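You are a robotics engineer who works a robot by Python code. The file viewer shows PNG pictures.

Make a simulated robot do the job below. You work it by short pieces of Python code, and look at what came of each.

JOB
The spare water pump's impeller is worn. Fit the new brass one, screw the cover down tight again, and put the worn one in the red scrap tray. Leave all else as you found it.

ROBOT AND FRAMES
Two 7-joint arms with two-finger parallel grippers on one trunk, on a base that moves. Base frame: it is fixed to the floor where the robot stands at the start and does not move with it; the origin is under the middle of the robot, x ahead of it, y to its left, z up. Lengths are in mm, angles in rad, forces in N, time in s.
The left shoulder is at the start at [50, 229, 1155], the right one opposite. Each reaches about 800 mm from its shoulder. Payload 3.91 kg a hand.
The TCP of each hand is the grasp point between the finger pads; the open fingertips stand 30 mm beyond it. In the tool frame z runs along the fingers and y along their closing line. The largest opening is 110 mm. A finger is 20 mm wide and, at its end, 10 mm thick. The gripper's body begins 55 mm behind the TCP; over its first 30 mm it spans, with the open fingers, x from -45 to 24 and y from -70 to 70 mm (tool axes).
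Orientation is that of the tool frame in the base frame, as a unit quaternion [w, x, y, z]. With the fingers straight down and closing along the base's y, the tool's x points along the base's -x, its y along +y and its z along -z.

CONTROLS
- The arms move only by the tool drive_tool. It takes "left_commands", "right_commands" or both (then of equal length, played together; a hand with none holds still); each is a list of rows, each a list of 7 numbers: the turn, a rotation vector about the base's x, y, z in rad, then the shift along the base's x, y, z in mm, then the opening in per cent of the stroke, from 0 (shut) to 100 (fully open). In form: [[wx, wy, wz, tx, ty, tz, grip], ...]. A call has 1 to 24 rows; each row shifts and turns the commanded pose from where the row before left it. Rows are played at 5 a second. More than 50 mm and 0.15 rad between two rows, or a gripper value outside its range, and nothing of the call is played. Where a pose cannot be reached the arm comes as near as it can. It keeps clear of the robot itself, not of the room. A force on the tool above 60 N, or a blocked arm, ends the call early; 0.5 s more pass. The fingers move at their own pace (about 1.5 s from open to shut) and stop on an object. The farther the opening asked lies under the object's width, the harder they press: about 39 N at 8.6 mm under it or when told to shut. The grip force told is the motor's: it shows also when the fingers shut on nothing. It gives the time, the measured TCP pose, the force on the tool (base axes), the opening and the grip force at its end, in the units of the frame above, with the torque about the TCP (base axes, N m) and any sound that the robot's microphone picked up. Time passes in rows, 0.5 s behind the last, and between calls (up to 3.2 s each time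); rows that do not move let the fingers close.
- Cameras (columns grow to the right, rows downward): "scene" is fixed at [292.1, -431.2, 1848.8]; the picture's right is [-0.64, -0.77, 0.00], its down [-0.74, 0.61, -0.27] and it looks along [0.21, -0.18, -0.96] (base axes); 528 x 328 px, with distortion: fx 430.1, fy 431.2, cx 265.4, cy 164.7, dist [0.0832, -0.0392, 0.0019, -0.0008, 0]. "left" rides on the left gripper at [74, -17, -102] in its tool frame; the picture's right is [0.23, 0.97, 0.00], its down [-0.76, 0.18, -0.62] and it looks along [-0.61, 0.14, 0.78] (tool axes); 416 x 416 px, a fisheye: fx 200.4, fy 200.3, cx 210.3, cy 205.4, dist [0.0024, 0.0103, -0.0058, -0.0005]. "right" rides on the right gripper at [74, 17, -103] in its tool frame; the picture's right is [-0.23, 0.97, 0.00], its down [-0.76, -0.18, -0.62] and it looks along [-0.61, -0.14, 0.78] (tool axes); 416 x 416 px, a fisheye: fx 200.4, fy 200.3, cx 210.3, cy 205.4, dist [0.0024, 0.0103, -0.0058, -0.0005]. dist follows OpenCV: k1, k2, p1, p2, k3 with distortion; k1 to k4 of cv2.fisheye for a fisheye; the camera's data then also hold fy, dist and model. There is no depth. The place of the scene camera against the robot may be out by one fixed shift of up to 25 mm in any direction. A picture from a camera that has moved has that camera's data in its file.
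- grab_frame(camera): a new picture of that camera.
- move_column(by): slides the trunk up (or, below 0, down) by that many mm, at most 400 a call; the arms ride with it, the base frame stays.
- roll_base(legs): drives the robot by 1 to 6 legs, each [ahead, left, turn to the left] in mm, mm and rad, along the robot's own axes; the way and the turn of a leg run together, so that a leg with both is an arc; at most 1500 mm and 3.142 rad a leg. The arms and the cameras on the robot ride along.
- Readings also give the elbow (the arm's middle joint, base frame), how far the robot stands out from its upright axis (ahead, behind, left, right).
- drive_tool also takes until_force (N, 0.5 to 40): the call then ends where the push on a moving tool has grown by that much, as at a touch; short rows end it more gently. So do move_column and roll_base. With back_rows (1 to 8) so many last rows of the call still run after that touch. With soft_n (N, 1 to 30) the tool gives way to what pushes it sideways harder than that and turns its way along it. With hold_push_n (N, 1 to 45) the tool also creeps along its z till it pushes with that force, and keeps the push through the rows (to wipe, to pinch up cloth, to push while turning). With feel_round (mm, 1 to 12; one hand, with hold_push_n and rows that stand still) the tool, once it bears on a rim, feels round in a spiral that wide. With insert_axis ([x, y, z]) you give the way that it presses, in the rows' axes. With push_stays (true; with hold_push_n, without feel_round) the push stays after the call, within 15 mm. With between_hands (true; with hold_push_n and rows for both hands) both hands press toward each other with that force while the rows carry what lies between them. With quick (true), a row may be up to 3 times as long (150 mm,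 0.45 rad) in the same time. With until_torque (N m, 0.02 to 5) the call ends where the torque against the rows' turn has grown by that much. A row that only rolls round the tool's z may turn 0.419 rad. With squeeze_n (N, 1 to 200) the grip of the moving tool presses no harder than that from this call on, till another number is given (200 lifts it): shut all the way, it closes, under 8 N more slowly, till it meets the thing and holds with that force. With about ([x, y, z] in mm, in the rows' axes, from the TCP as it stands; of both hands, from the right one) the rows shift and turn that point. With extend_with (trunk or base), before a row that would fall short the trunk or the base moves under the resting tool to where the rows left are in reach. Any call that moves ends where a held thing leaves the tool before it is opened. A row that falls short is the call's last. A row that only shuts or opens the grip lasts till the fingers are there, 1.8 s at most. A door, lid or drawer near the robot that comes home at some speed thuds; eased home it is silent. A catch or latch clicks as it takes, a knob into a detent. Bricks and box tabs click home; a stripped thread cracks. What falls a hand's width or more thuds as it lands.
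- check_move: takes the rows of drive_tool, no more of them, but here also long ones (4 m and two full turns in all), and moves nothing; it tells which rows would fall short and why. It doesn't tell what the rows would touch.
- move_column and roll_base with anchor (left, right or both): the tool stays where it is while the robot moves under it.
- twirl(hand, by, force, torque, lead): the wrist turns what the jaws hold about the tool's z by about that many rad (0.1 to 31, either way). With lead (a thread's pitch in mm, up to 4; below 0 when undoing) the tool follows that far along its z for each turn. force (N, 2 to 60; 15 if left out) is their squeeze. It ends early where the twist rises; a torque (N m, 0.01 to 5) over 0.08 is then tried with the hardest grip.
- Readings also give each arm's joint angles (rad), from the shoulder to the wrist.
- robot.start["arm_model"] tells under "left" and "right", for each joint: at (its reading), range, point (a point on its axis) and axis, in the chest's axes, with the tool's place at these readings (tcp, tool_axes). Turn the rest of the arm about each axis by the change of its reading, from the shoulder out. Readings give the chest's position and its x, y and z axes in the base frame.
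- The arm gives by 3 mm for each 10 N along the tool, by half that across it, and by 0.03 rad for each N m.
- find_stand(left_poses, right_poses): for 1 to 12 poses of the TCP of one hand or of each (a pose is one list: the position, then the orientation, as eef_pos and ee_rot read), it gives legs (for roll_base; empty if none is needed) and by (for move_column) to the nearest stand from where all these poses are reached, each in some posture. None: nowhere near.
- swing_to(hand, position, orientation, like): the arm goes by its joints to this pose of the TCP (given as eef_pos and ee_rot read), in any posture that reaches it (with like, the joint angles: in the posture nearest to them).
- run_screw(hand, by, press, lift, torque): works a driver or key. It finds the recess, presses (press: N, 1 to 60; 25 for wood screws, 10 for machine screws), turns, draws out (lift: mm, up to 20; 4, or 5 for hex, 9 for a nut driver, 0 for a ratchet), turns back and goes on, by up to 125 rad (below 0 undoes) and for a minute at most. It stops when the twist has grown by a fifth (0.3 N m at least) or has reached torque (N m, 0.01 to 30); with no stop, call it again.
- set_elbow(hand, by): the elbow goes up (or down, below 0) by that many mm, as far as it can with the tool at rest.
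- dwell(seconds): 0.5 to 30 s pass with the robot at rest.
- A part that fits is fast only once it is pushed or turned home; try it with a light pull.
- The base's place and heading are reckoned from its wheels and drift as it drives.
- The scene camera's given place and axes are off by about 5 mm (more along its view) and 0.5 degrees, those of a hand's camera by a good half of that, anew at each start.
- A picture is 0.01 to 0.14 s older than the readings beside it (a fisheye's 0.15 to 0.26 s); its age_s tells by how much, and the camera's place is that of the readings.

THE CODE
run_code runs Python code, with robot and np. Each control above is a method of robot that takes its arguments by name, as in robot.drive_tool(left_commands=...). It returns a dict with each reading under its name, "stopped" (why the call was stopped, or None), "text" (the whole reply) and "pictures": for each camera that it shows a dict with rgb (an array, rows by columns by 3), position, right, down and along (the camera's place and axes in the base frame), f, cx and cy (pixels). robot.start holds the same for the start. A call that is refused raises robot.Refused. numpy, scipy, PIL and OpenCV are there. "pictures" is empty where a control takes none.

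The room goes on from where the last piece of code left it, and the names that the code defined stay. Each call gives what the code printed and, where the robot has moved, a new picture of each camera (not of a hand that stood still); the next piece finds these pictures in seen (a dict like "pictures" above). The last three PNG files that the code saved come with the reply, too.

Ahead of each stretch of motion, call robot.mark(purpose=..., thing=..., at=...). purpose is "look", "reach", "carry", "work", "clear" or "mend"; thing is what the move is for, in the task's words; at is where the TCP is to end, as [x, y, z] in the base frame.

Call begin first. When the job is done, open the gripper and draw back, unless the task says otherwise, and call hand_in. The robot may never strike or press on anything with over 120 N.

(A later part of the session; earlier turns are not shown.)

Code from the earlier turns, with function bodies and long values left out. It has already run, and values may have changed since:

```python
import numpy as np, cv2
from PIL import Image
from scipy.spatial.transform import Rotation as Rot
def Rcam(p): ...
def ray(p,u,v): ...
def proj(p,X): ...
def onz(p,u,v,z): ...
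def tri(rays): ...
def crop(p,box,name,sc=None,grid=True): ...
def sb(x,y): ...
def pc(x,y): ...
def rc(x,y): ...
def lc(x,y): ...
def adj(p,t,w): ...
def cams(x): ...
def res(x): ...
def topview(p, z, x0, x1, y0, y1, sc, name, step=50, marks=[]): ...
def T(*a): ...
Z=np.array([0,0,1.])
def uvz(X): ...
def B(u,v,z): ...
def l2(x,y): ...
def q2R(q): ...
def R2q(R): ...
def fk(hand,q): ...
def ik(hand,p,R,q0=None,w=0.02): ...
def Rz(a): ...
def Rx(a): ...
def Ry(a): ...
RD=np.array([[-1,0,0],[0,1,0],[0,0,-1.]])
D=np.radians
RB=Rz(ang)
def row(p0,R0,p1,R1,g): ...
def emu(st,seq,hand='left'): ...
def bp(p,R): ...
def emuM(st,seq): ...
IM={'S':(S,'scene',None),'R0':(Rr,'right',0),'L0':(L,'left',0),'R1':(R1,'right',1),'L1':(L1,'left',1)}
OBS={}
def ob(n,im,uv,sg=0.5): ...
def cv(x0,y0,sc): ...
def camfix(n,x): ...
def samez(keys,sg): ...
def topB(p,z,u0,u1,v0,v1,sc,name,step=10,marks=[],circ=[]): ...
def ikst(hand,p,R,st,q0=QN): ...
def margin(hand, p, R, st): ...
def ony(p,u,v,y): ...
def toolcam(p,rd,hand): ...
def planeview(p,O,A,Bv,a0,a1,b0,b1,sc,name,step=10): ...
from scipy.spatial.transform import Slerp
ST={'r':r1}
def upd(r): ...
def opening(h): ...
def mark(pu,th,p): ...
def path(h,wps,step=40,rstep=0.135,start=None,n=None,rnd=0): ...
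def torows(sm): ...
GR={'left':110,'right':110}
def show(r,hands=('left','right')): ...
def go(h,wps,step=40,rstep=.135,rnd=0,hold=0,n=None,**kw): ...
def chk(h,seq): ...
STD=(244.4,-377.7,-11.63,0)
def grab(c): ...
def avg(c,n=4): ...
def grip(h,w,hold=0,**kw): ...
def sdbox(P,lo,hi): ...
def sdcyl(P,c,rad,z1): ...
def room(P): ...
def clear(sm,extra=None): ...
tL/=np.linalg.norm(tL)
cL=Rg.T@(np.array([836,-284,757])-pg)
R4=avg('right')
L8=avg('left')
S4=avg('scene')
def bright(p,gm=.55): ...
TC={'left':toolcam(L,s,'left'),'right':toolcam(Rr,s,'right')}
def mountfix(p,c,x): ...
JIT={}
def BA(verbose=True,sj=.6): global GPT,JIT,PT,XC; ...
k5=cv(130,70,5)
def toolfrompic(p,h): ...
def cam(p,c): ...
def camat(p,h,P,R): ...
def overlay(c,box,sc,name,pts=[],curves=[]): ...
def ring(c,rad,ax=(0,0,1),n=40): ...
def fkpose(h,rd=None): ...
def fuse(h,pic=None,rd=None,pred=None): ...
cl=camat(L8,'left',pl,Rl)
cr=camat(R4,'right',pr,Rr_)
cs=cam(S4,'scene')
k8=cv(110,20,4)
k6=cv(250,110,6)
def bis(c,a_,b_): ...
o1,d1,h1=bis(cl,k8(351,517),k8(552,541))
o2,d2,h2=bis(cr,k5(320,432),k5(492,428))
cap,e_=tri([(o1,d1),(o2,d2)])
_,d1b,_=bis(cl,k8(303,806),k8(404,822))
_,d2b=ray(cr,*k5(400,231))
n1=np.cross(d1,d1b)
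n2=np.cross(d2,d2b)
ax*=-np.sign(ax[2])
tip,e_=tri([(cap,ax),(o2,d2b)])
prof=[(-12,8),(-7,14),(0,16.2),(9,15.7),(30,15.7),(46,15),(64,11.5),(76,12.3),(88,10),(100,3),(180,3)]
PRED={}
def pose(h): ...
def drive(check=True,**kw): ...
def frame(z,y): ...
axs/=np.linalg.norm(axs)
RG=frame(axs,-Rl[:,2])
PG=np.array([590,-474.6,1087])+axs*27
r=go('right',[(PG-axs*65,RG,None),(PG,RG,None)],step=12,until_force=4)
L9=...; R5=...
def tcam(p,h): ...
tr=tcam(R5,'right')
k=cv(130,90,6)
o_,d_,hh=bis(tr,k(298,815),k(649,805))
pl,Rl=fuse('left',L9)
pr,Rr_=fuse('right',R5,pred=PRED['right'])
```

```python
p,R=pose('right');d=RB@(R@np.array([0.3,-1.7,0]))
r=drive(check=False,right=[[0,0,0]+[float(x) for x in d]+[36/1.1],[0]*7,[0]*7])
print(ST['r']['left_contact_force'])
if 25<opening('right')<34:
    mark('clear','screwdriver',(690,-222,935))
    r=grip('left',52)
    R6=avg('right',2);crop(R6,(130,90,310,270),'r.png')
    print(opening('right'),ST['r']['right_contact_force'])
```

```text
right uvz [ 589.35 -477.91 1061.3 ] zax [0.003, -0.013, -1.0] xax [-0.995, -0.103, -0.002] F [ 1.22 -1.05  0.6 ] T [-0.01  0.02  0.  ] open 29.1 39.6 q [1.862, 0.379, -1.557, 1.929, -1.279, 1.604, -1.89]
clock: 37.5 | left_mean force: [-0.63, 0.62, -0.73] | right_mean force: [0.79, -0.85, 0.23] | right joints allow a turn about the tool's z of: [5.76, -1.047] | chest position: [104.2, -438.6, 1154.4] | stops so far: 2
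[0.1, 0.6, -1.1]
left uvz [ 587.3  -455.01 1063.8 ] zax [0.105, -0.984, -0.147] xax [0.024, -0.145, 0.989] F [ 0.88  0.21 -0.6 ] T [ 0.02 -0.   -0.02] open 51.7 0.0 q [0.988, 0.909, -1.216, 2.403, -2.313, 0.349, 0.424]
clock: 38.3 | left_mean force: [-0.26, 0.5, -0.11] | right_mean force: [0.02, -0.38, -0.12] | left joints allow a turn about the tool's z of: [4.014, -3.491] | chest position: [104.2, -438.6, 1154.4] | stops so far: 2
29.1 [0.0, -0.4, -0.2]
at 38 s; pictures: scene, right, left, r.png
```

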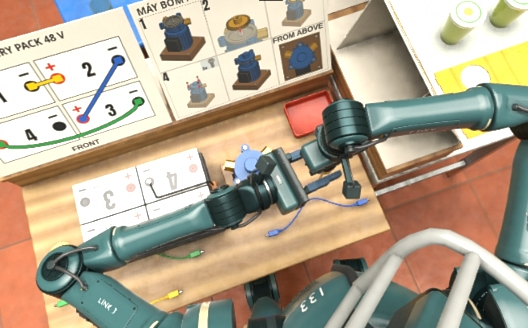

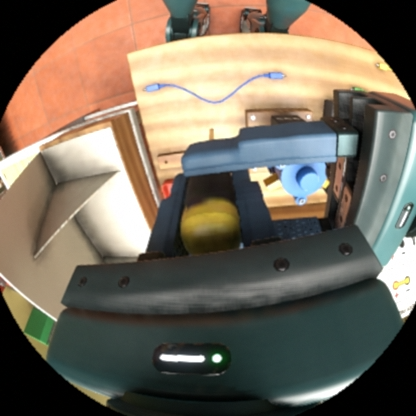

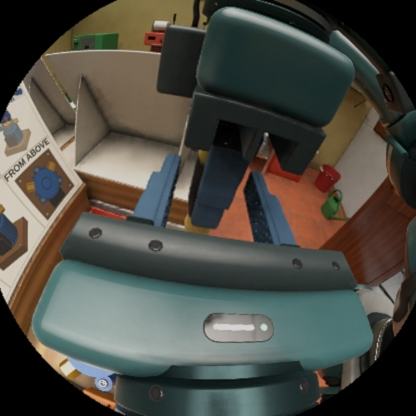

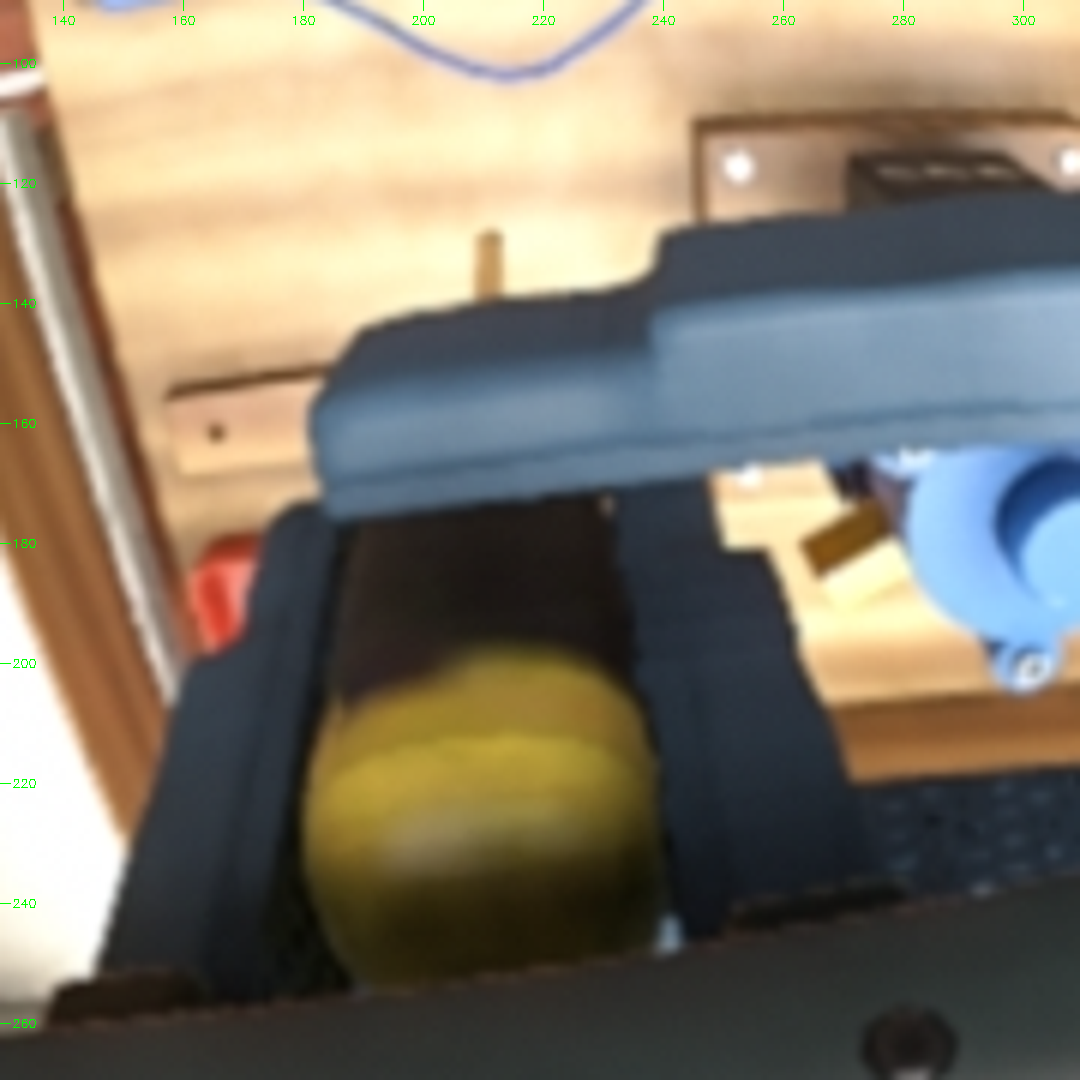

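```python
SCR={k:uvz(PT[k]) for k in('sR','sL','sB')}
def both(lw,rw,lag=0,llag=0,step=40,rnd=1,**kw):
    lr=torows(path('left',lw,step=step,rnd=rnd));rr=torows(path('right',rw,step=kw.pop('rstep_mm',step),rnd=rnd))
    rr=[[0]*6+[GR['right']/1.1]]*lag+rr;lr=[[0]*6+[GR['left']/1.1]]*llag+lr
    n=max(len(lr),len(rr));lr+=[[0]*6+[lr[-1][6]]]*(n-len(lr));rr+=[[0]*6+[rr[-1][6]]]*(n-len(rr))
    for i in range(0,n,24):
        r=drive(left=lr[i:i+24],right=rr[i:i+24],**kw)
        if r['stopped']: break
    return r
pl,Rl=pose('left');pr,Rr_=pose('right')
a_=D(25);RW=frame((0,-np.cos(a_),-np.sin(a_)),(-1,0,0));print(RW[:,0])
PW=np.array([685,-218,940.])
lw=[(pl-Rl[:,2]*70,Rl,52),((625,-290,1035),Slerp([0,1],Rot.from_matrix([Rl,RW]))(.5).as_matrix(),70),(PW,RW,80)]
print(clear(path('left',lw,rnd=1)))
TIP=np.array([0,0,163.])
RS=Rz(D(6))@RD
t1=SCR['sR']+[0,0,14]-RS@TIP
rw=[(pr+[5,8,30],RS,0),(t1+[-10,-15,8],RS,0),(t1,RS,0)]
print(clear(path('right',rw,step=25,rnd=1),np.array([TIP])))
mark('carry','screwdriver',t1)
r=both(lw,rw,lag=3,rstep_mm=25)
R7=avg('right');L10=avg('left');r10=r
crop(R7,(160,80,280,200),'r.png');crop(L10,(130,60,310,240),'l.png')
```

```text
[ 0.   -0.42  0.91]
{('hand', 'pump'): (np.float64(47.9), 8), ('hand', 'port'): (np.float64(46.3), 9)}
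{('load', 'pump'): (np.float64(11.5), 7), ('load', 'port'): (np.float64(29.5), 7)}
CHECK: left hand would fall short: row 4, 5, 6, 7, 8, 9 (row 4: joint 3, 5 at its end (1 is at the shoulder); short by 7.0 mm and 0.017 rad; another posture of the arm reaches the last pose; with extend_with the robot looks for a place from which the rows are in reach)
Traceback (most recent call last):
  File "code41", line 22, in <module>
    r=both(lw,rw,lag=3,rstep_mm=25)
  File "code41", line 8, in both
    r=drive(left=lr[i:i+24],right=rr[i:i+24],**kw)
  File "code38", line 11, in drive
    if 'every row' not in t: print('CHECK:',t);raise RuntimeError(t)
                                               ^^^^^^^^^^^^^^^^^^^^^
RuntimeError: left hand would fall short: row 4, 5, 6, 7, 8, 9 (row 4: joint 3, 5 at its end (1 is at the shoulder); short by 7.0 mm and 0.017 rad; another posture of the arm reaches the last pose; with extend_with the robot looks for a place from which the rows are in reach)
at 38 s; pictures: scene
```

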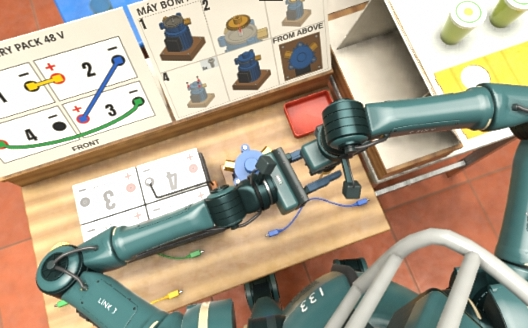

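```python
def aim(phi,pit):
    phi=D(phi);pit=D(pit);hz=np.array([np.cos(phi),-np.sin(phi),0]);z=hz*np.cos(pit)-Z*np.sin(pit);x=hz*np.sin(pit)+Z*np.cos(pit)
    return np.array([x,np.cross(z,x),z]).T
for phi_,pit_,PWc in [(60,32,(615,-235,955)),(70,35,(640,-225,955)),(50,30,(595,-250,950))]:
    RW=aim(phi_,pit_);sl=Slerp([0,1],Rot.from_matrix([Rl,RW]))
    lw=[(pl-Rl[:,2]*65,sl(.15).as_matrix(),52),((600,-305,1030),sl(.7).as_matrix(),70),(PWc,RW,80)]
    sm=path('left',lw,rnd=1);print(clear(sm),robot.check_move(left_commands=torows(sm))['text'])
    c=camat(L9,'left',np.array(PWc,float),RW);print(c['position'],proj(c,list(SCR.values())))
    q=np.array(ST['r']['left_joint angles'])
    for a_,b_,c in sm: q,e_,er=ikst('left',a_,b_,STD,q)
    print(q)
```

```text
{('hand', 'pump'): (np.float64(54.0), 7), ('hand', 'port'): (np.float64(55.2), 8)} left hand would fall short: row 3, 4, 5 (row 3: joint 4 at its end (1 is at the shoulder); short by 36.0 mm and 0.105 rad; another posture of the arm reaches the last pose; with extend_with the robot looks for a place from which the rows are in reach)
[ 607.3  -183.72 1071.31] [[255.55 109.09]
 [218.64 144.16]
 [191.66  93.41]]
[ 0.91  1.68 -1.42  2.46 -1.84  0.18 -0.09]
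{('hand', 'pump'): (np.float64(54.0), 9), ('hand', 'port'): (np.float64(54.3), 9)} left hand would fall short: row 3, 4 (row 3: joint 4 at its end (1 is at the shoulder); short by 18.0 mm and 0.052 rad; another posture of the arm reaches the last pose; with extend_with the robot looks for a place from which the rows are in reach)
[ 643.42 -178.95 1073.68] [[258.06 100.35]
 [232.44 142.43]
 [192.97  91.63]]
[ 1.09  1.63 -1.48  2.33 -1.2   0.4  -0.74]
{('hand', 'pump'): (np.float64(51.5), 7), ('hand', 'port'): (np.float64(51.4), 8)} left hand would fall short: row 2, 3, 4, 5, 6, 7, 8 (row 2: joint 4 at its end (1 is at the shoulder); short by 8.0 mm and 0.017 rad; the last pose is in reach with the trunk moved by 100.0 mm; with extend_with the robot looks for a place from which the rows are in reach)
[ 575.92 -197.75 1064.56] [[255.77 114.56]
 [207.76 142.22]
 [193.27  92.09]]
[ 1.88  1.67 -2.52  2.46 -2.81  0.15  0.81]
at 38 s; pictures: scene
```

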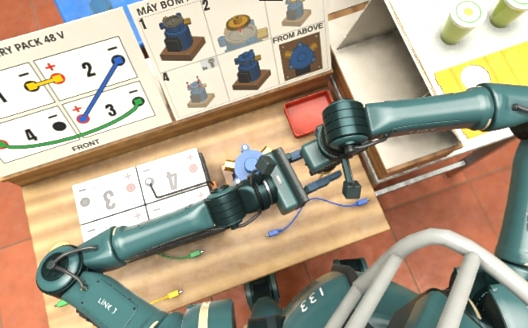

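```python
for phi_,pit_,mid,PWc in [(80,38,(640,-320,1025),(675,-228,955)),(75,38,(645,-325,1020),(670,-228,955)),(82,45,(640,-320,1025),(680,-232,960))]:
    RW=aim(phi_,pit_);sl=Slerp([0,1],Rot.from_matrix([Rl,RW]))
    lw=[(pl-Rl[:,2]*58+[3,0,-8],sl(.2).as_matrix(),52),(mid,sl(.7).as_matrix(),70),(PWc,RW,80)]
    sm=path('left',lw,rnd=0,step=30);t=robot.check_move(left_commands=torows(sm))['text'];print(clear(sm),t)
    c=camat(L9,'left',np.array(PWc,float),RW);print(c['position'],proj(c,list(SCR.values())))
    q=np.array(ST['r']['left_joint angles'])
    for a_,b_,c in sm: q,e_,er=ikst('left',a_,b_,STD,q)
    print(q)
    if 'every' in t: break
print([x[0] for x in sm])
```

```text
{('hand', 'pump'): (np.float64(42.2), 10), ('hand', 'port'): (np.float64(46.6), 11)} every row is in reach
[ 687.46 -189.41 1075.72] [[265.18  98.15]
 [251.93 148.76]
 [200.06  97.4 ]]
[ 1.07  1.48 -1.34  2.13 -1.04  0.66 -0.95]
[array([ 587.3 , -455.01, 1063.8 ]), array([ 586.54, -440.95, 1063.93]), array([ 585.01, -412.84, 1064.19]), array([ 591.34, -387.99, 1059.29]), array([ 606.5 , -366.81, 1048.61]), array([ 621.66, -345.63, 1037.93]), array([ 636.82, -324.44, 1027.24]), array([ 646.45, -303.06, 1012.11]), array([ 654.6 , -281.61,  995.79]), array([ 662.76, -260.17,  979.47]), array([ 670.92, -238.72,  963.16]), array([ 675., -228.,  955.])]
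at 38 s; pictures: scene
```

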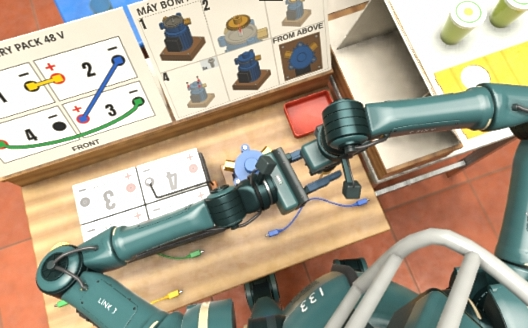

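```python
PW=np.array(PWc,float)
mark('carry','screwdriver',t1)
lr=torows(sm);rr=torows(path('right',rw,step=22,rnd=1))
rr=[[0]*7]*4+rr;n=max(len(lr),len(rr));lr+=[[0]*6+[lr[-1][6]]]*(n-len(lr));rr+=[[0]*7]*(n-len(rr))
r=drive(left=lr,right=rr)
R7=avg('right');L10=avg('left');r10=r
crop(R7,(170,90,270,190),'r.png');crop(L10,(170,60,310,200),'l.png')
```

```text
left uvz [ 674.96 -228.42  953.87] zax [0.136, -0.778, -0.613] xax [0.105, -0.604, 0.79] F [-0.13  0.06 -1.  ] T [ 0.02 -0.02 -0.04] open 80.0 0.0 q [1.208, 1.487, -1.494, 2.128, -1.014, 0.646, -0.977]
right uvz [ 649.19 -386.47 1084.65] zax [0.004, 0.0, -1.0] xax [-0.994, -0.107, -0.004] F [ 0.25  0.19 -0.8 ] T [-0.02  0.    0.01] open 29.1 39.3 q [1.881, 0.042, -1.545, 1.491, -1.269, 1.63, -1.991]
clock: 41.1 | left joints allow a turn about the tool's z of: [1.92, -4.014] | right joints allow a turn about the tool's z of: [5.585, -1.047] | chest position: [104.4, -438.5, 1154.5] | stops so far: 2
at 41 s; pictures: scene, right, left, r.png, l.png
```

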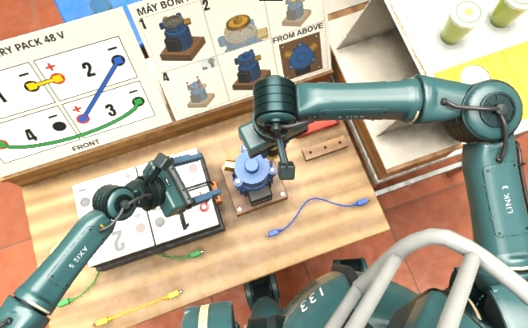

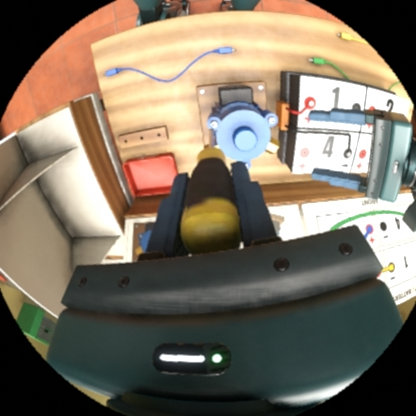

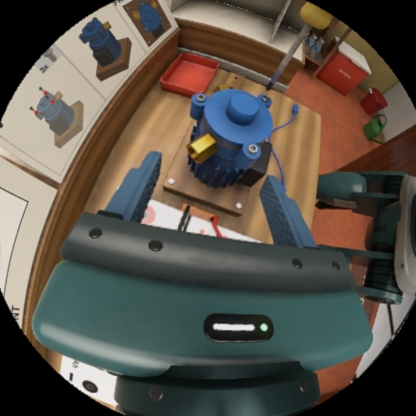

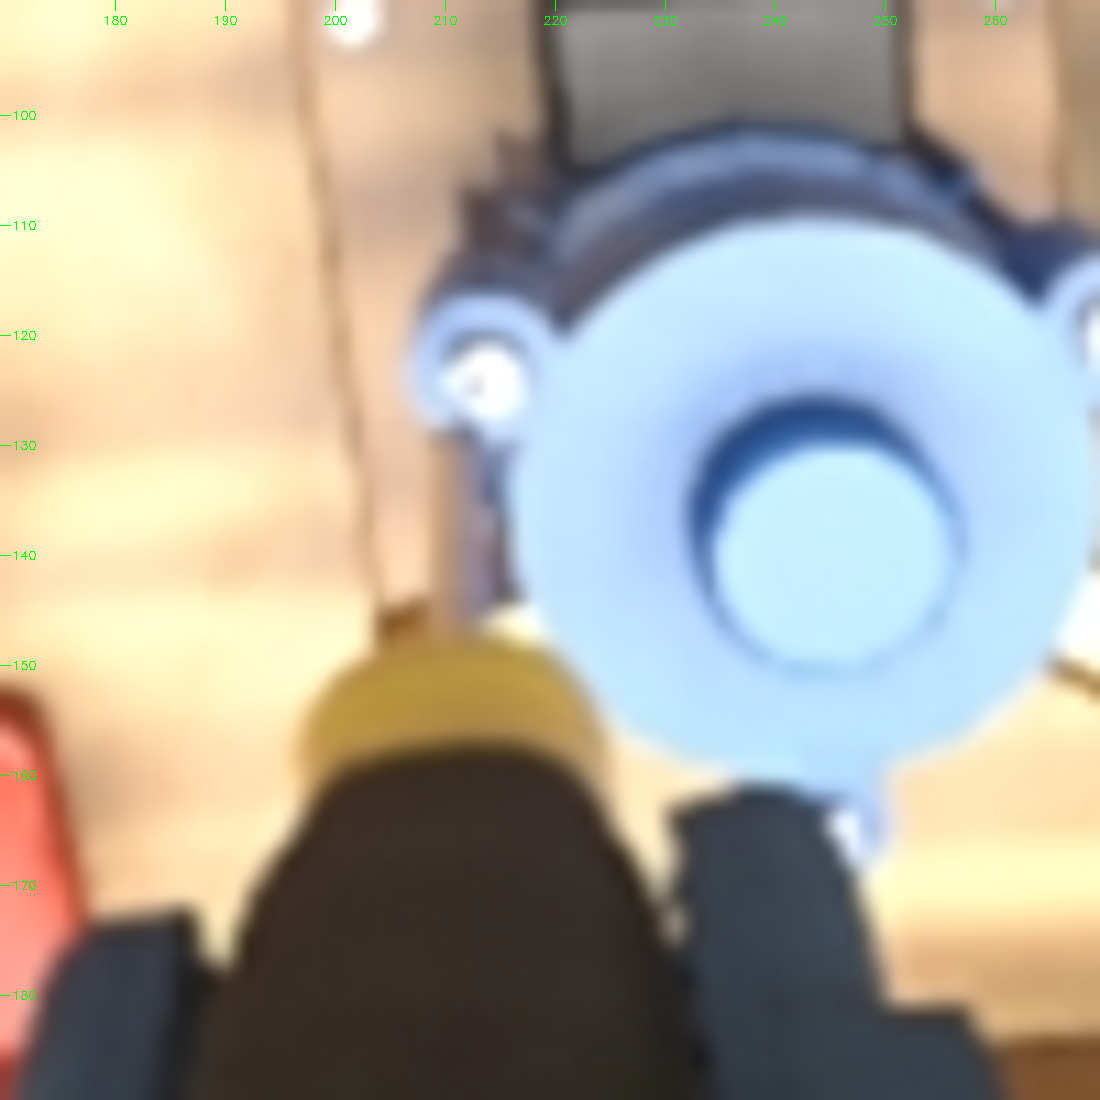

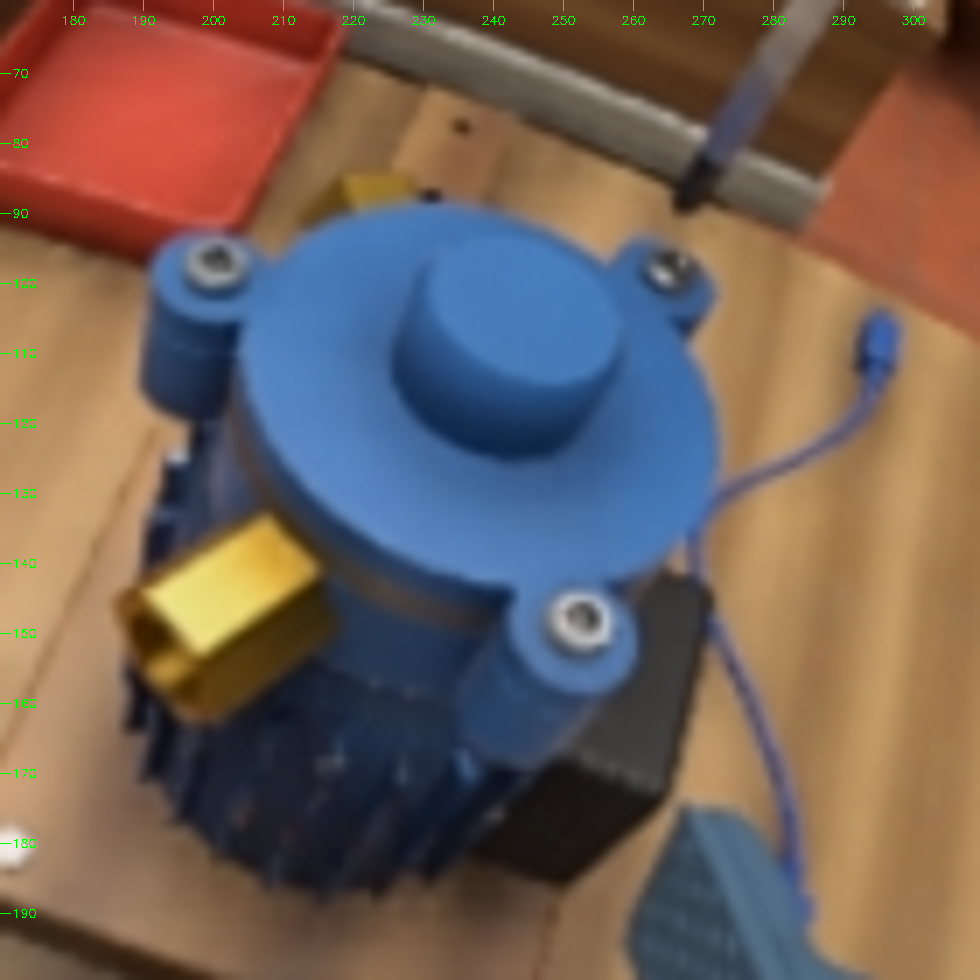

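```python
pl,Rl=fuse('left',L10,pred=PRED['left']);pr,Rr_=fuse('right',R7,pred=PRED['right'])
cl=camat(L10,'left',pl,Rl);cr=camat(R7,'right',pr,Rr_)
kl=cv(170,60,7);kr=cv(170,90,11)
sRm,e1=T((cl,kl(672,267)),(cr,kr(487,383)));tp,e2=T((cl,kl(683,212)),(cr,(210.9,127.4)))
print(sRm,e1,tp,e2,tp-sRm,'tip in tool',Rr_.T@(tp-pr))
IM.update({'L10':(L10,'left',2),'R7':(R7,'right',2)})
for n,q in {'sR':(672,267),'sB':(216,262),'sL':(582,617),'knob':(523,308),'hole3':(461,126),'hole2':(431,196),'blueplugR':(878,343)}.items(): ob(n,'L10',kl(*q),.5)
ob('sR','R7',kr(487,383));ob('knob','R7',kr(835,556));ob('basescrewR','R7',kr(351,20),.7)
BA(['sR','sL','sB','knob','hole1','hole2','hole3']);print(JIT['L10'],JIT['R7'])
crop(L10,(250,0,340,110),'l.png')
```

```text
[ 649.09 -382.63  912.34] [0.3, 0.3] [ 650.98 -386.95  921.11] [0.8, 0.8] [ 1.89 -4.33  8.77] tip in tool [ -0.78  -1.   163.49]
  res L0 sL [-1.36  0.41]
  res L1 blueplugL [-1.34 -0.4 ]
  res L3 sL [-1.17 -0.69]
  res L3 sB [0.84 1.02]
left gripper rms 0.5013069093864856 1.5180871000501952
right gripper rms 0.455452421105802 1.3337995095209578
cost 63.575116324533404 [[ 1.38 22.33 -4.35]
 [ 2.42 -1.06  2.88]
 [-0.57 -3.18  7.72]
 [ 3.58 -4.08 -0.76]
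 [-1.68  0.86 -0.42]
 [-1.95 -5.23  2.66]] [ 0.93  0.62 -0.01  1.04  0.69  0.  ]
{'a': array([ 23.02,  46.07, -63.49]), 'b': array([ 23.01,  25.25, -63.5 ]), 'c': array([ 22.47,  55.35, -55.1 ]), 'd': array([ 22.57,  55.15, -73.57]), 'led': array([ 24.36,   6.49, -87.54]), 'fl': array([  19.51,   19.35, -105.69]), 'e': array([ 9.53, 55.91, 29.74]), 'f': array([-9.52, 55.93, 29.73])}
hole1 [ 697.09 -514.16  754.67]
hole2 [ 696.96 -556.23  754.63]
hole3 [ 696.38 -598.1   754.64]
sR [ 649.12 -385.79  908.73]
sL [ 649.24 -305.44  908.85]
sB [ 719.43 -346.23  908.7 ]
knob [ 672.42 -345.41  922.9 ]
[ 0.36  0.45 -0.31  1.4  -0.91 -0.51] [-0.94 -1.72 -0.09 -3.71  3.32 -1.36]
at 41 s; pictures: l.png
```

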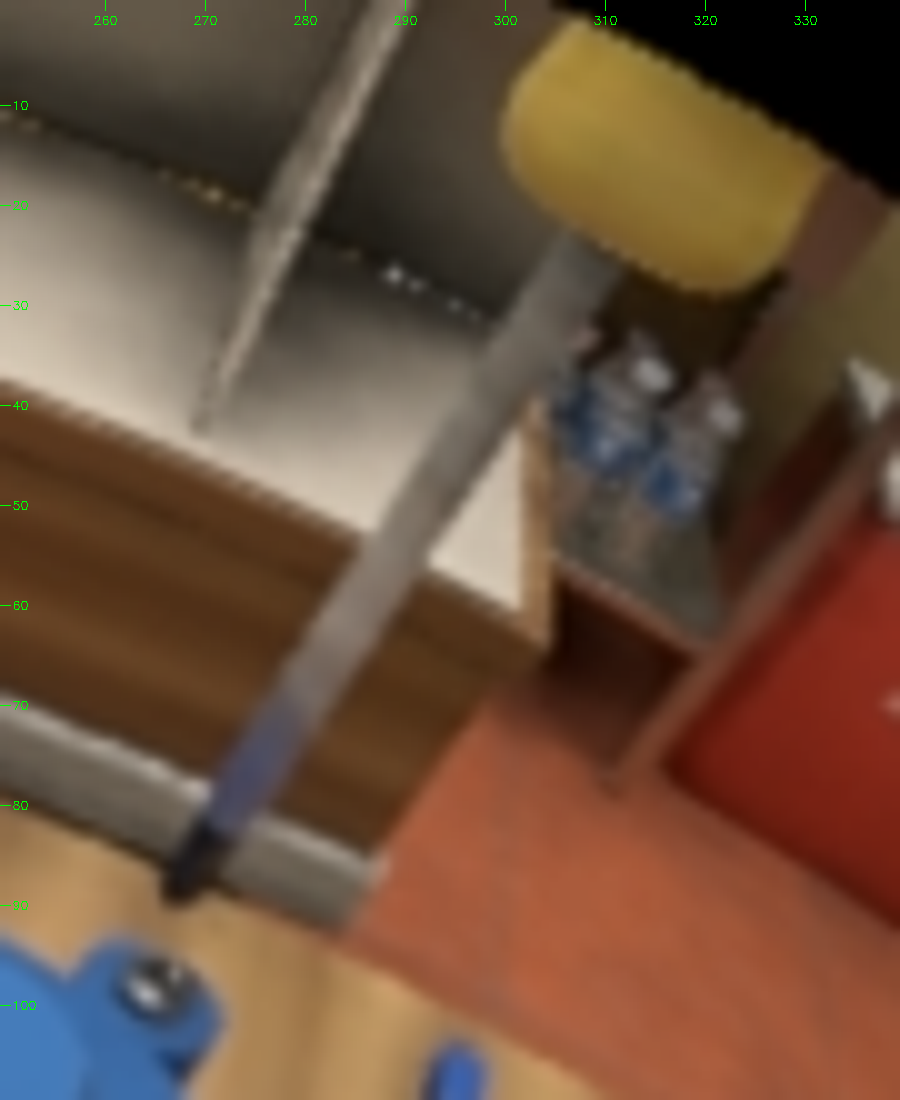

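```python
def nudge(h,d,n=1,R=None,**kw):
    p,R0=pose(h);return go(h,[(p+np.array(d,float),R0 if R is None else R,None)],n=n,**kw)
mark('reach','cover screw',pr+[-1.9,4.3,-3])
r=nudge('right',(-1.9,4.2,-3),2)
R8=avg('right');L11=avg('left')
crop(R8,(190,105,235,150),'r.png',sc=18);crop(L11,(245,70,290,115),'l.png',sc=18)
```

```text
right uvz [ 647.37 -382.3  1082.42] zax [0.005, 0.001, -1.0] xax [-0.994, -0.108, -0.005] F [ 0.15  0.48 -1.  ] T [-0.   -0.02 -0.02] open 29.1 38.7 q [1.88, 0.031, -1.546, 1.489, -1.271, 1.625, -1.983]
clock: 41.8 | right joints allow a turn about the tool's z of: [5.585, -1.047] | chest position: [104.2, -438.6, 1154.5] | stops so far: 2
at 42 s; pictures: scene, right, r.png, l.png
```

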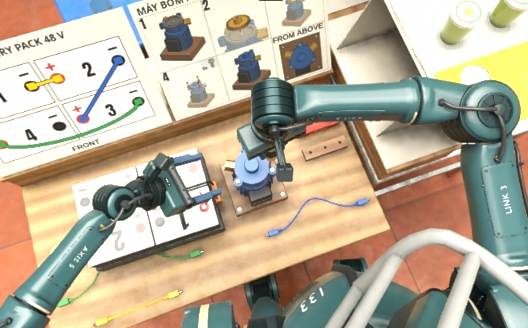

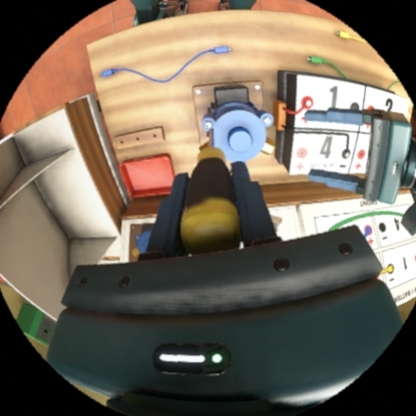

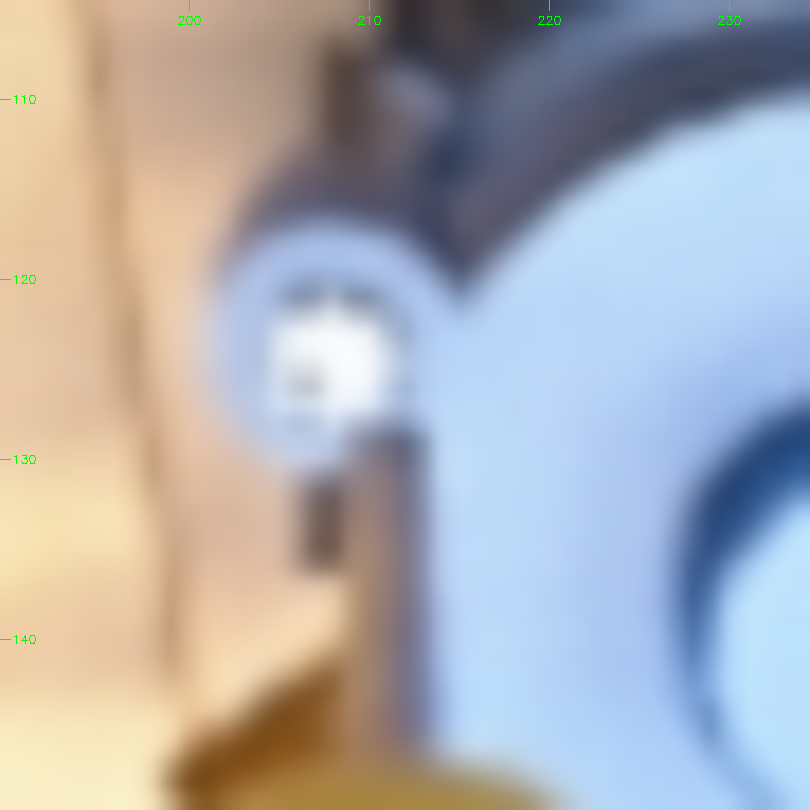

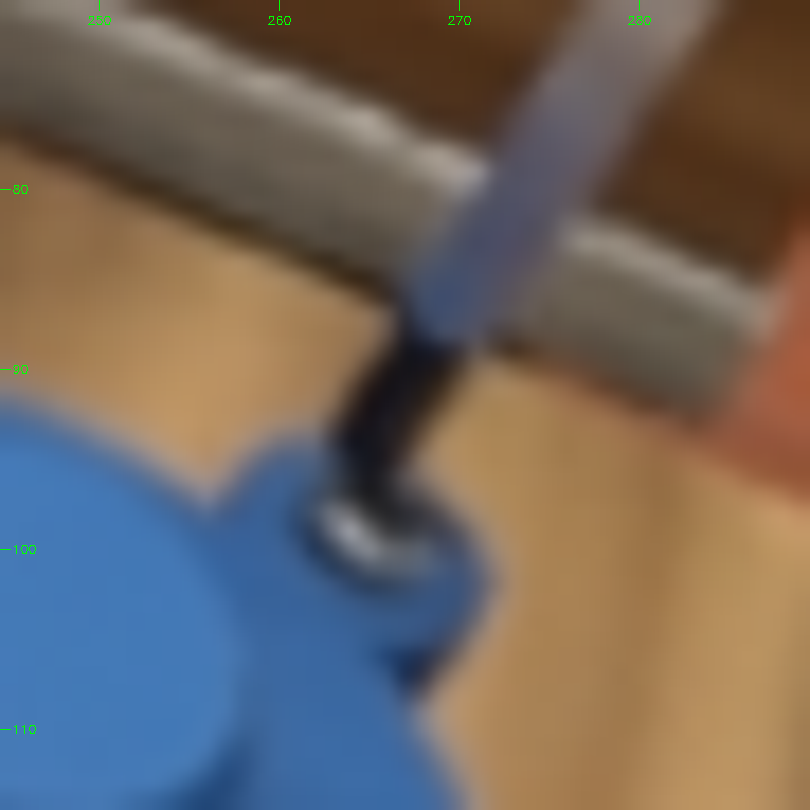

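```python
print([ (p_['age_s']) for p_ in (R7,L10,R8,L11)],robot.grab_frame(camera='right')['text'])
r=upd(robot.dwell(seconds=0.5));show(r)
R9=avg('right');L12=avg('left');print(R9['age_s'])
crop(R9,(190,105,235,150),'r.png',sc=18);crop(L12,(245,70,290,115),'l.png',sc=18)
```

```text
[0.227, 0.206, 0.214, 0.193] taken
left uvz [ 675.18 -228.57  954.28] zax [0.137, -0.778, -0.613] xax [0.104, -0.604, 0.79] F [-0.26  0.12 -0.4 ] T [-0.   -0.02 -0.05] open 80.0 0.2 q [1.21, 1.487, -1.494, 2.128, -1.016, 0.644, -0.976]
right uvz [ 647.37 -382.3  1082.39] zax [0.006, 0.002, -1.0] xax [-0.994, -0.109, -0.006] F [-0.15 -0.48 -1.3 ] T [ 0.01 -0.01  0.  ] open 29.1 39.1 q [1.88, 0.031, -1.546, 1.489, -1.271, 1.625, -1.983]
clock: 42.3 | left_mean force: [0.16, 0.21, 0.16] | right_mean force: [-0.25, -0.18, -0.87] | chest position: [104.2, -438.6, 1154.5] | stops so far: 2
0.227
at 42 s; pictures: scene, r.png, l.png
```

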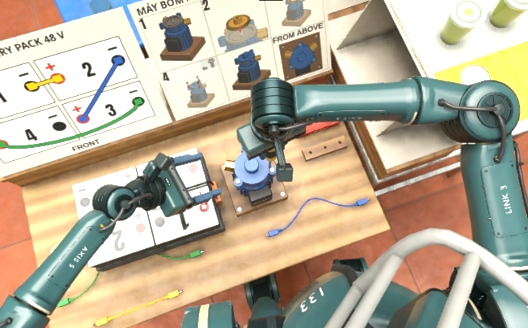

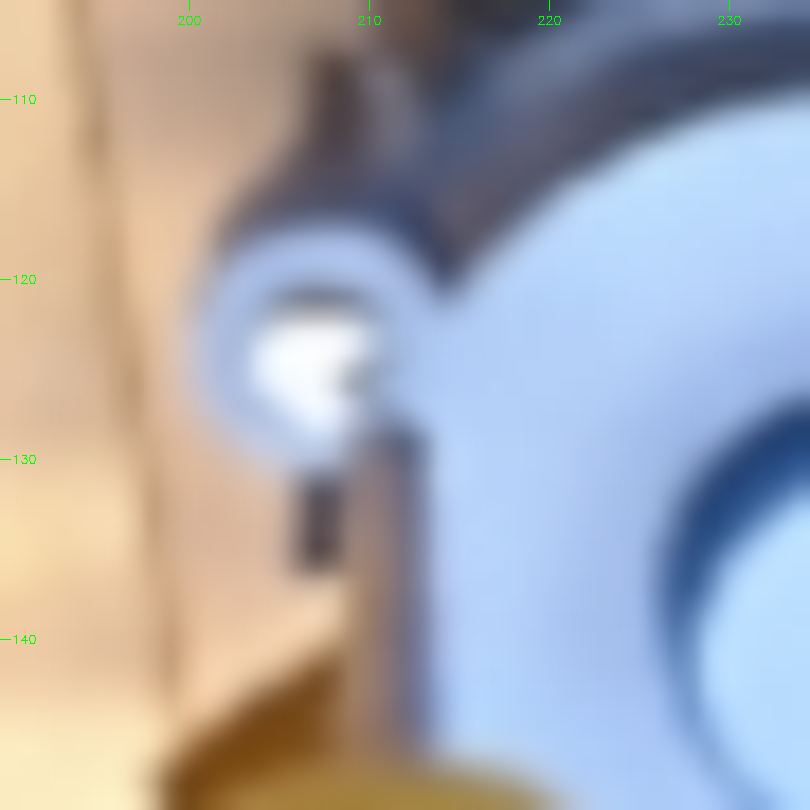

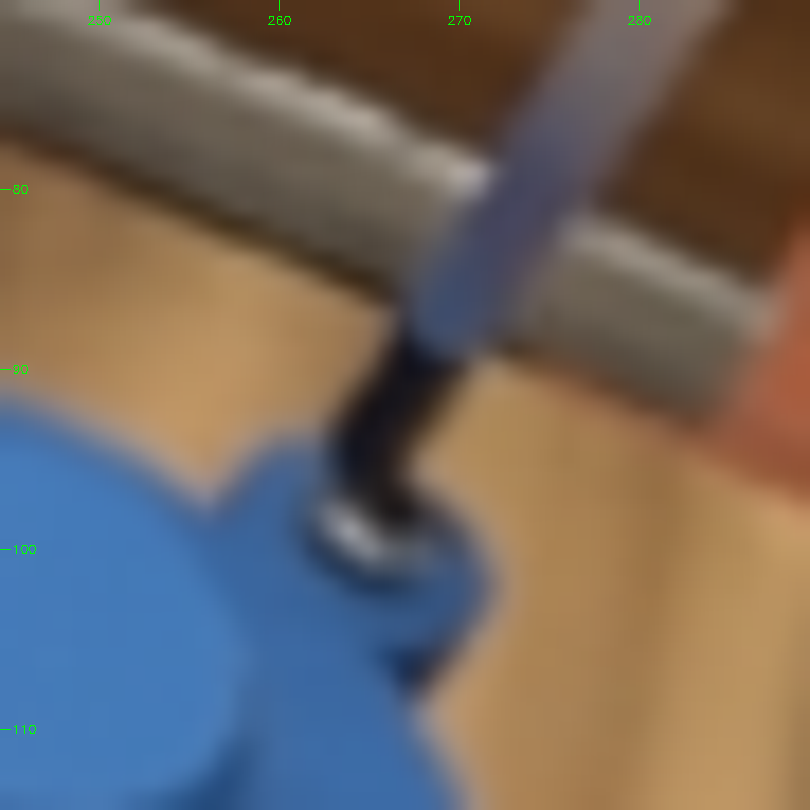

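```python
for n in('L3','L4','R4','R7','L10','R3'):
    for k in OBS: OBS[k].pop(n,None)
crop(L12,(170,60,310,200),'l.png');crop(R9,(100,35,340,185),'r.png',sc=6)
```

```text
at 42 s; pictures: l.png, r.png
```

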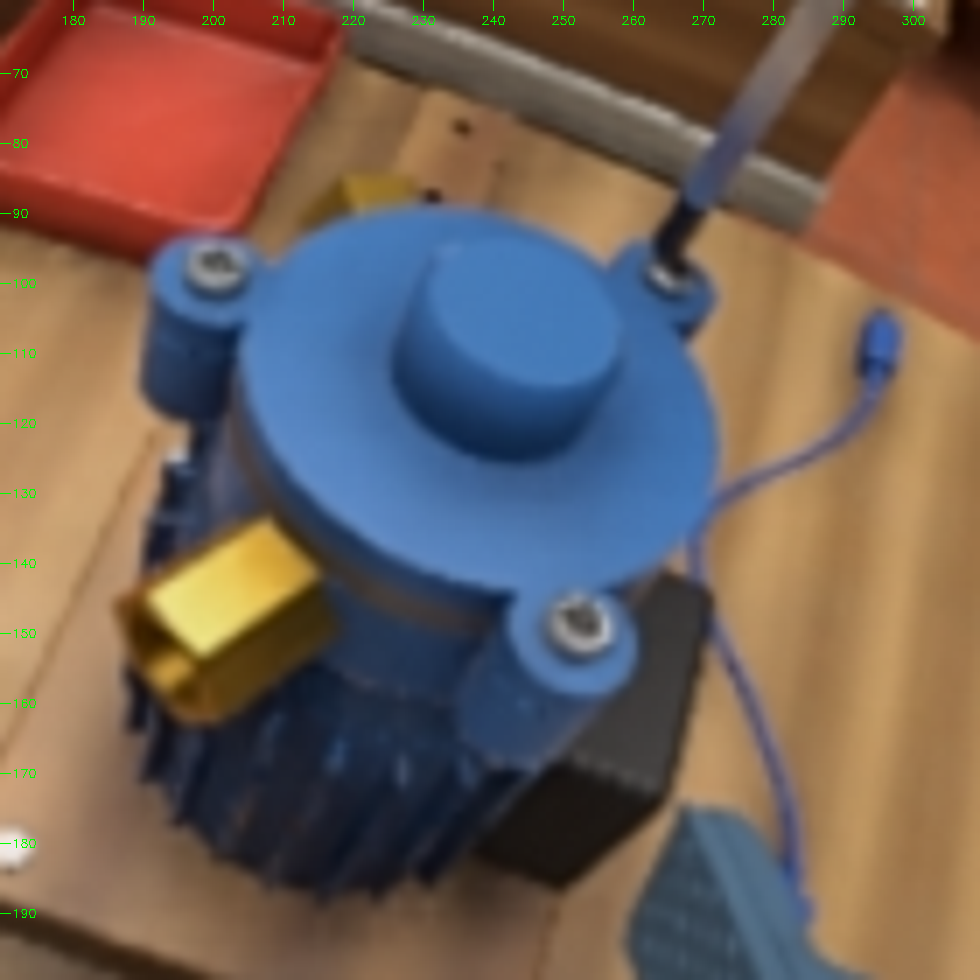

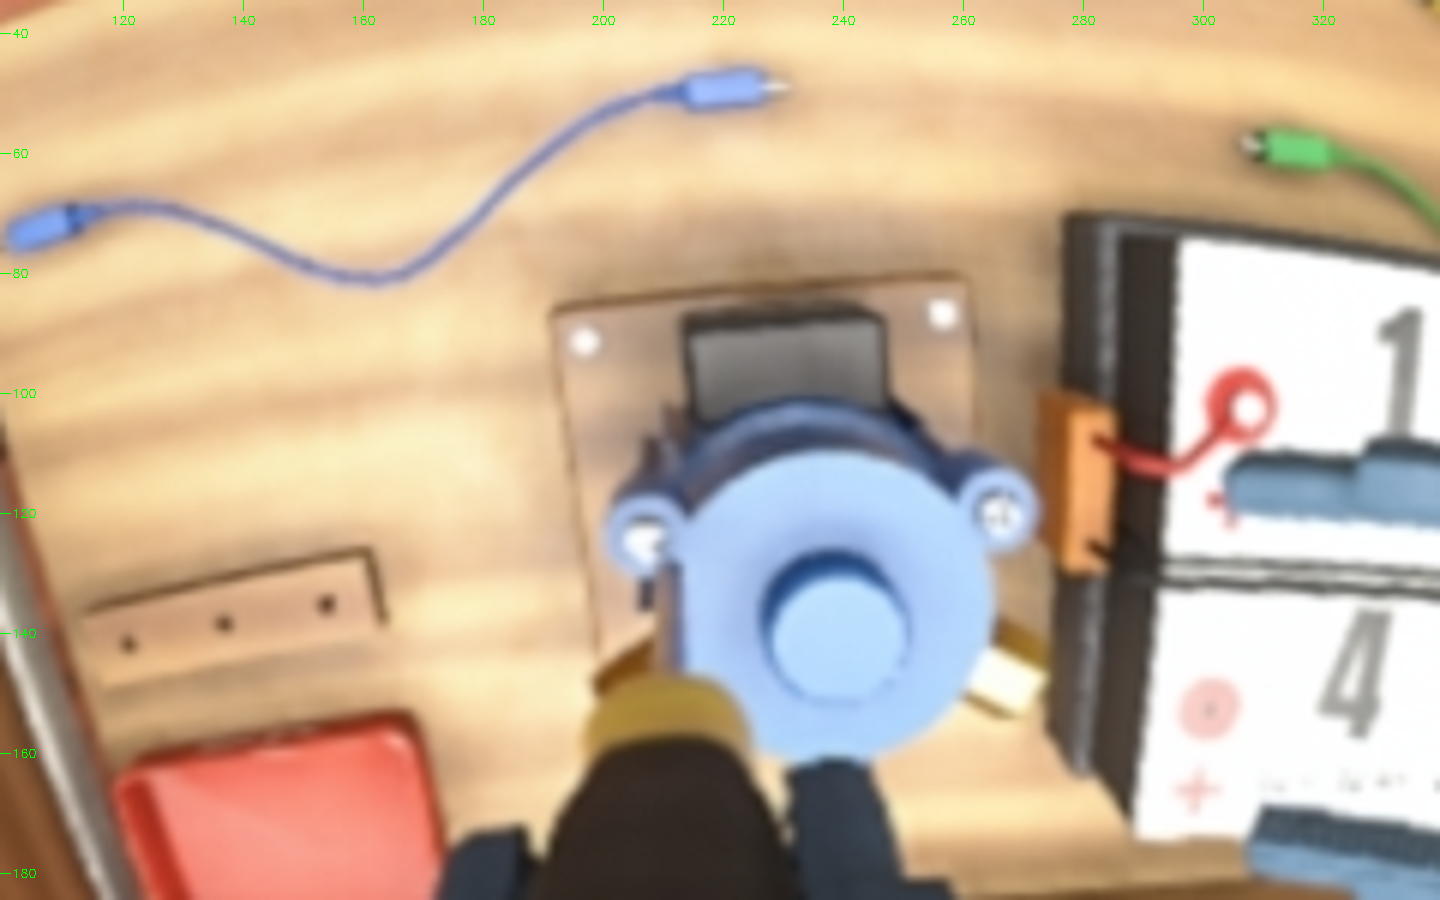

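```python
def fusedpic(p,h,P,R):
    # picture dict (base frame, nominal mount) at a fused tool pose
    q=dict(p);t=TC[h];q['position']=RB@(P+R@t['position'])
    for k in('right','down','along'):q[k]=RB@R@t[k]
    return q
pl,Rl=fuse('left',L12,pred=PRED['left']);pr,Rr_=fuse('right',R9,pred=PRED['right'])
IM.update({'L12':(fusedpic(L12,'left',pl,Rl),'left',2),'R9':(fusedpic(R9,'right',pr,Rr_),'right',2)})
for n,q in {'sR':(672,268),'sB':(216,264),'sL':(581,620),'knob':(523,310),'hole3':(461,127),'hole2':(432,197),'blueplugR':(878,343)}.items(): ob(n,'L12',kl(*q),.5)
k=cv(100,35,6)
for n,q in {'sR':(645,540),'sL':(1000,513),'knob':(838,636),'basescrewR':(585,341),'basescrewL':(942,313),'hole1':(326,604),'hole2':(224,623),'hole3':(128,643),'blueplugL':(724,90),'greenplug':(1297,149),'batcorner':(1180,238)}.items(): ob(n,'R9',k(*q),.5 if n[0]!='b' or 'screw' in n else 1)
BA(['sR','sL','sB','knob','hole1','hole2','hole3']);print(JIT['L12'],JIT['R9'])
cl=camat(L12,'left',pl,Rl);cr=camat(R9,'right',pr,Rr_)
sRm,e1=T((cl,kl(672,268)),(cr,k(645,540)));tp,e2=T((cl,cv(245,70,18)(352,490)),(cr,(210.9,127.4)))
print(sRm,e1,tp,e2,tp-sRm,'tip in tool',Rr_.T@(tp-pr),pr)
```

```text
res L1 blueplugL [-1.35 -0.5 ]
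left gripper rms 0.48934224897913686 1.3690525786164471
right gripper rms 0.43839607119262 1.3275667886890687
cost 43.51810547118663 [[ 1.27 21.54 -5.23]
 [ 2.44 -0.45  2.39]
 [-0.77 -3.43  7.81]
 [ 1.32 -1.63 -0.72]
 [-1.75  0.75 -0.35]
 [-1.76 -4.22  2.29]] [-0.44 -1.23 -0.01  0.18 -0.14  0.  ]
{'a': array([ 23.1 ,  46.05, -63.38]), 'b': array([ 23.1 ,  25.23, -63.39]), 'c': array([ 22.6 ,  55.3 , -55.04]), 'd': array([ 22.66,  55.13, -73.46]), 'led': array([ 24.52,   6.4 , -87.44]), 'fl': array([  19.48,   19.38, -105.56]), 'e': array([ 9.54, 55.88, 29.75]), 'f': array([-9.53, 55.91, 29.74])}
hole1 [ 696.01 -514.72  755.61]
hole2 [ 695.75 -556.61  755.56]
hole3 [ 695.35 -598.59  755.55]
sR [ 648.21 -387.1   908.87]
sL [ 648.7  -306.02  908.88]
sB [ 718.89 -346.81  908.84]
knob [ 671.75 -346.77  922.61]
[-0.1   0.32 -0.06  0.24  0.18 -1.11] [ 0.48 -0.12  0.24 -0.21 -0.61  0.12]
[ 647.92 -387.62  908.27] [0.6, 0.6] [ 651.16 -382.8   913.  ] [0.6, 0.6] [3.24 4.81 4.73] tip in tool [ -2.72  -1.1  169.6 ] [ 647.4  -382.27 1082.58]
at 42 s; pictures: none, as the robot has not moved
```

```python
crop(L12,(250,0,340,110),'l.png')
cand=np.array([-1.5,-.8,167.])
pts_=[pr+Rr_@cand,pr+Rr_@(cand*[.5,.5,0]+[0,0,67])]
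overlay(cl,np.array((250,0,340,110)),10,'l2.png',pts_,[np.array(pts_)*1.0])
```

```text
at 42 s; pictures: l.png, l2.png
```

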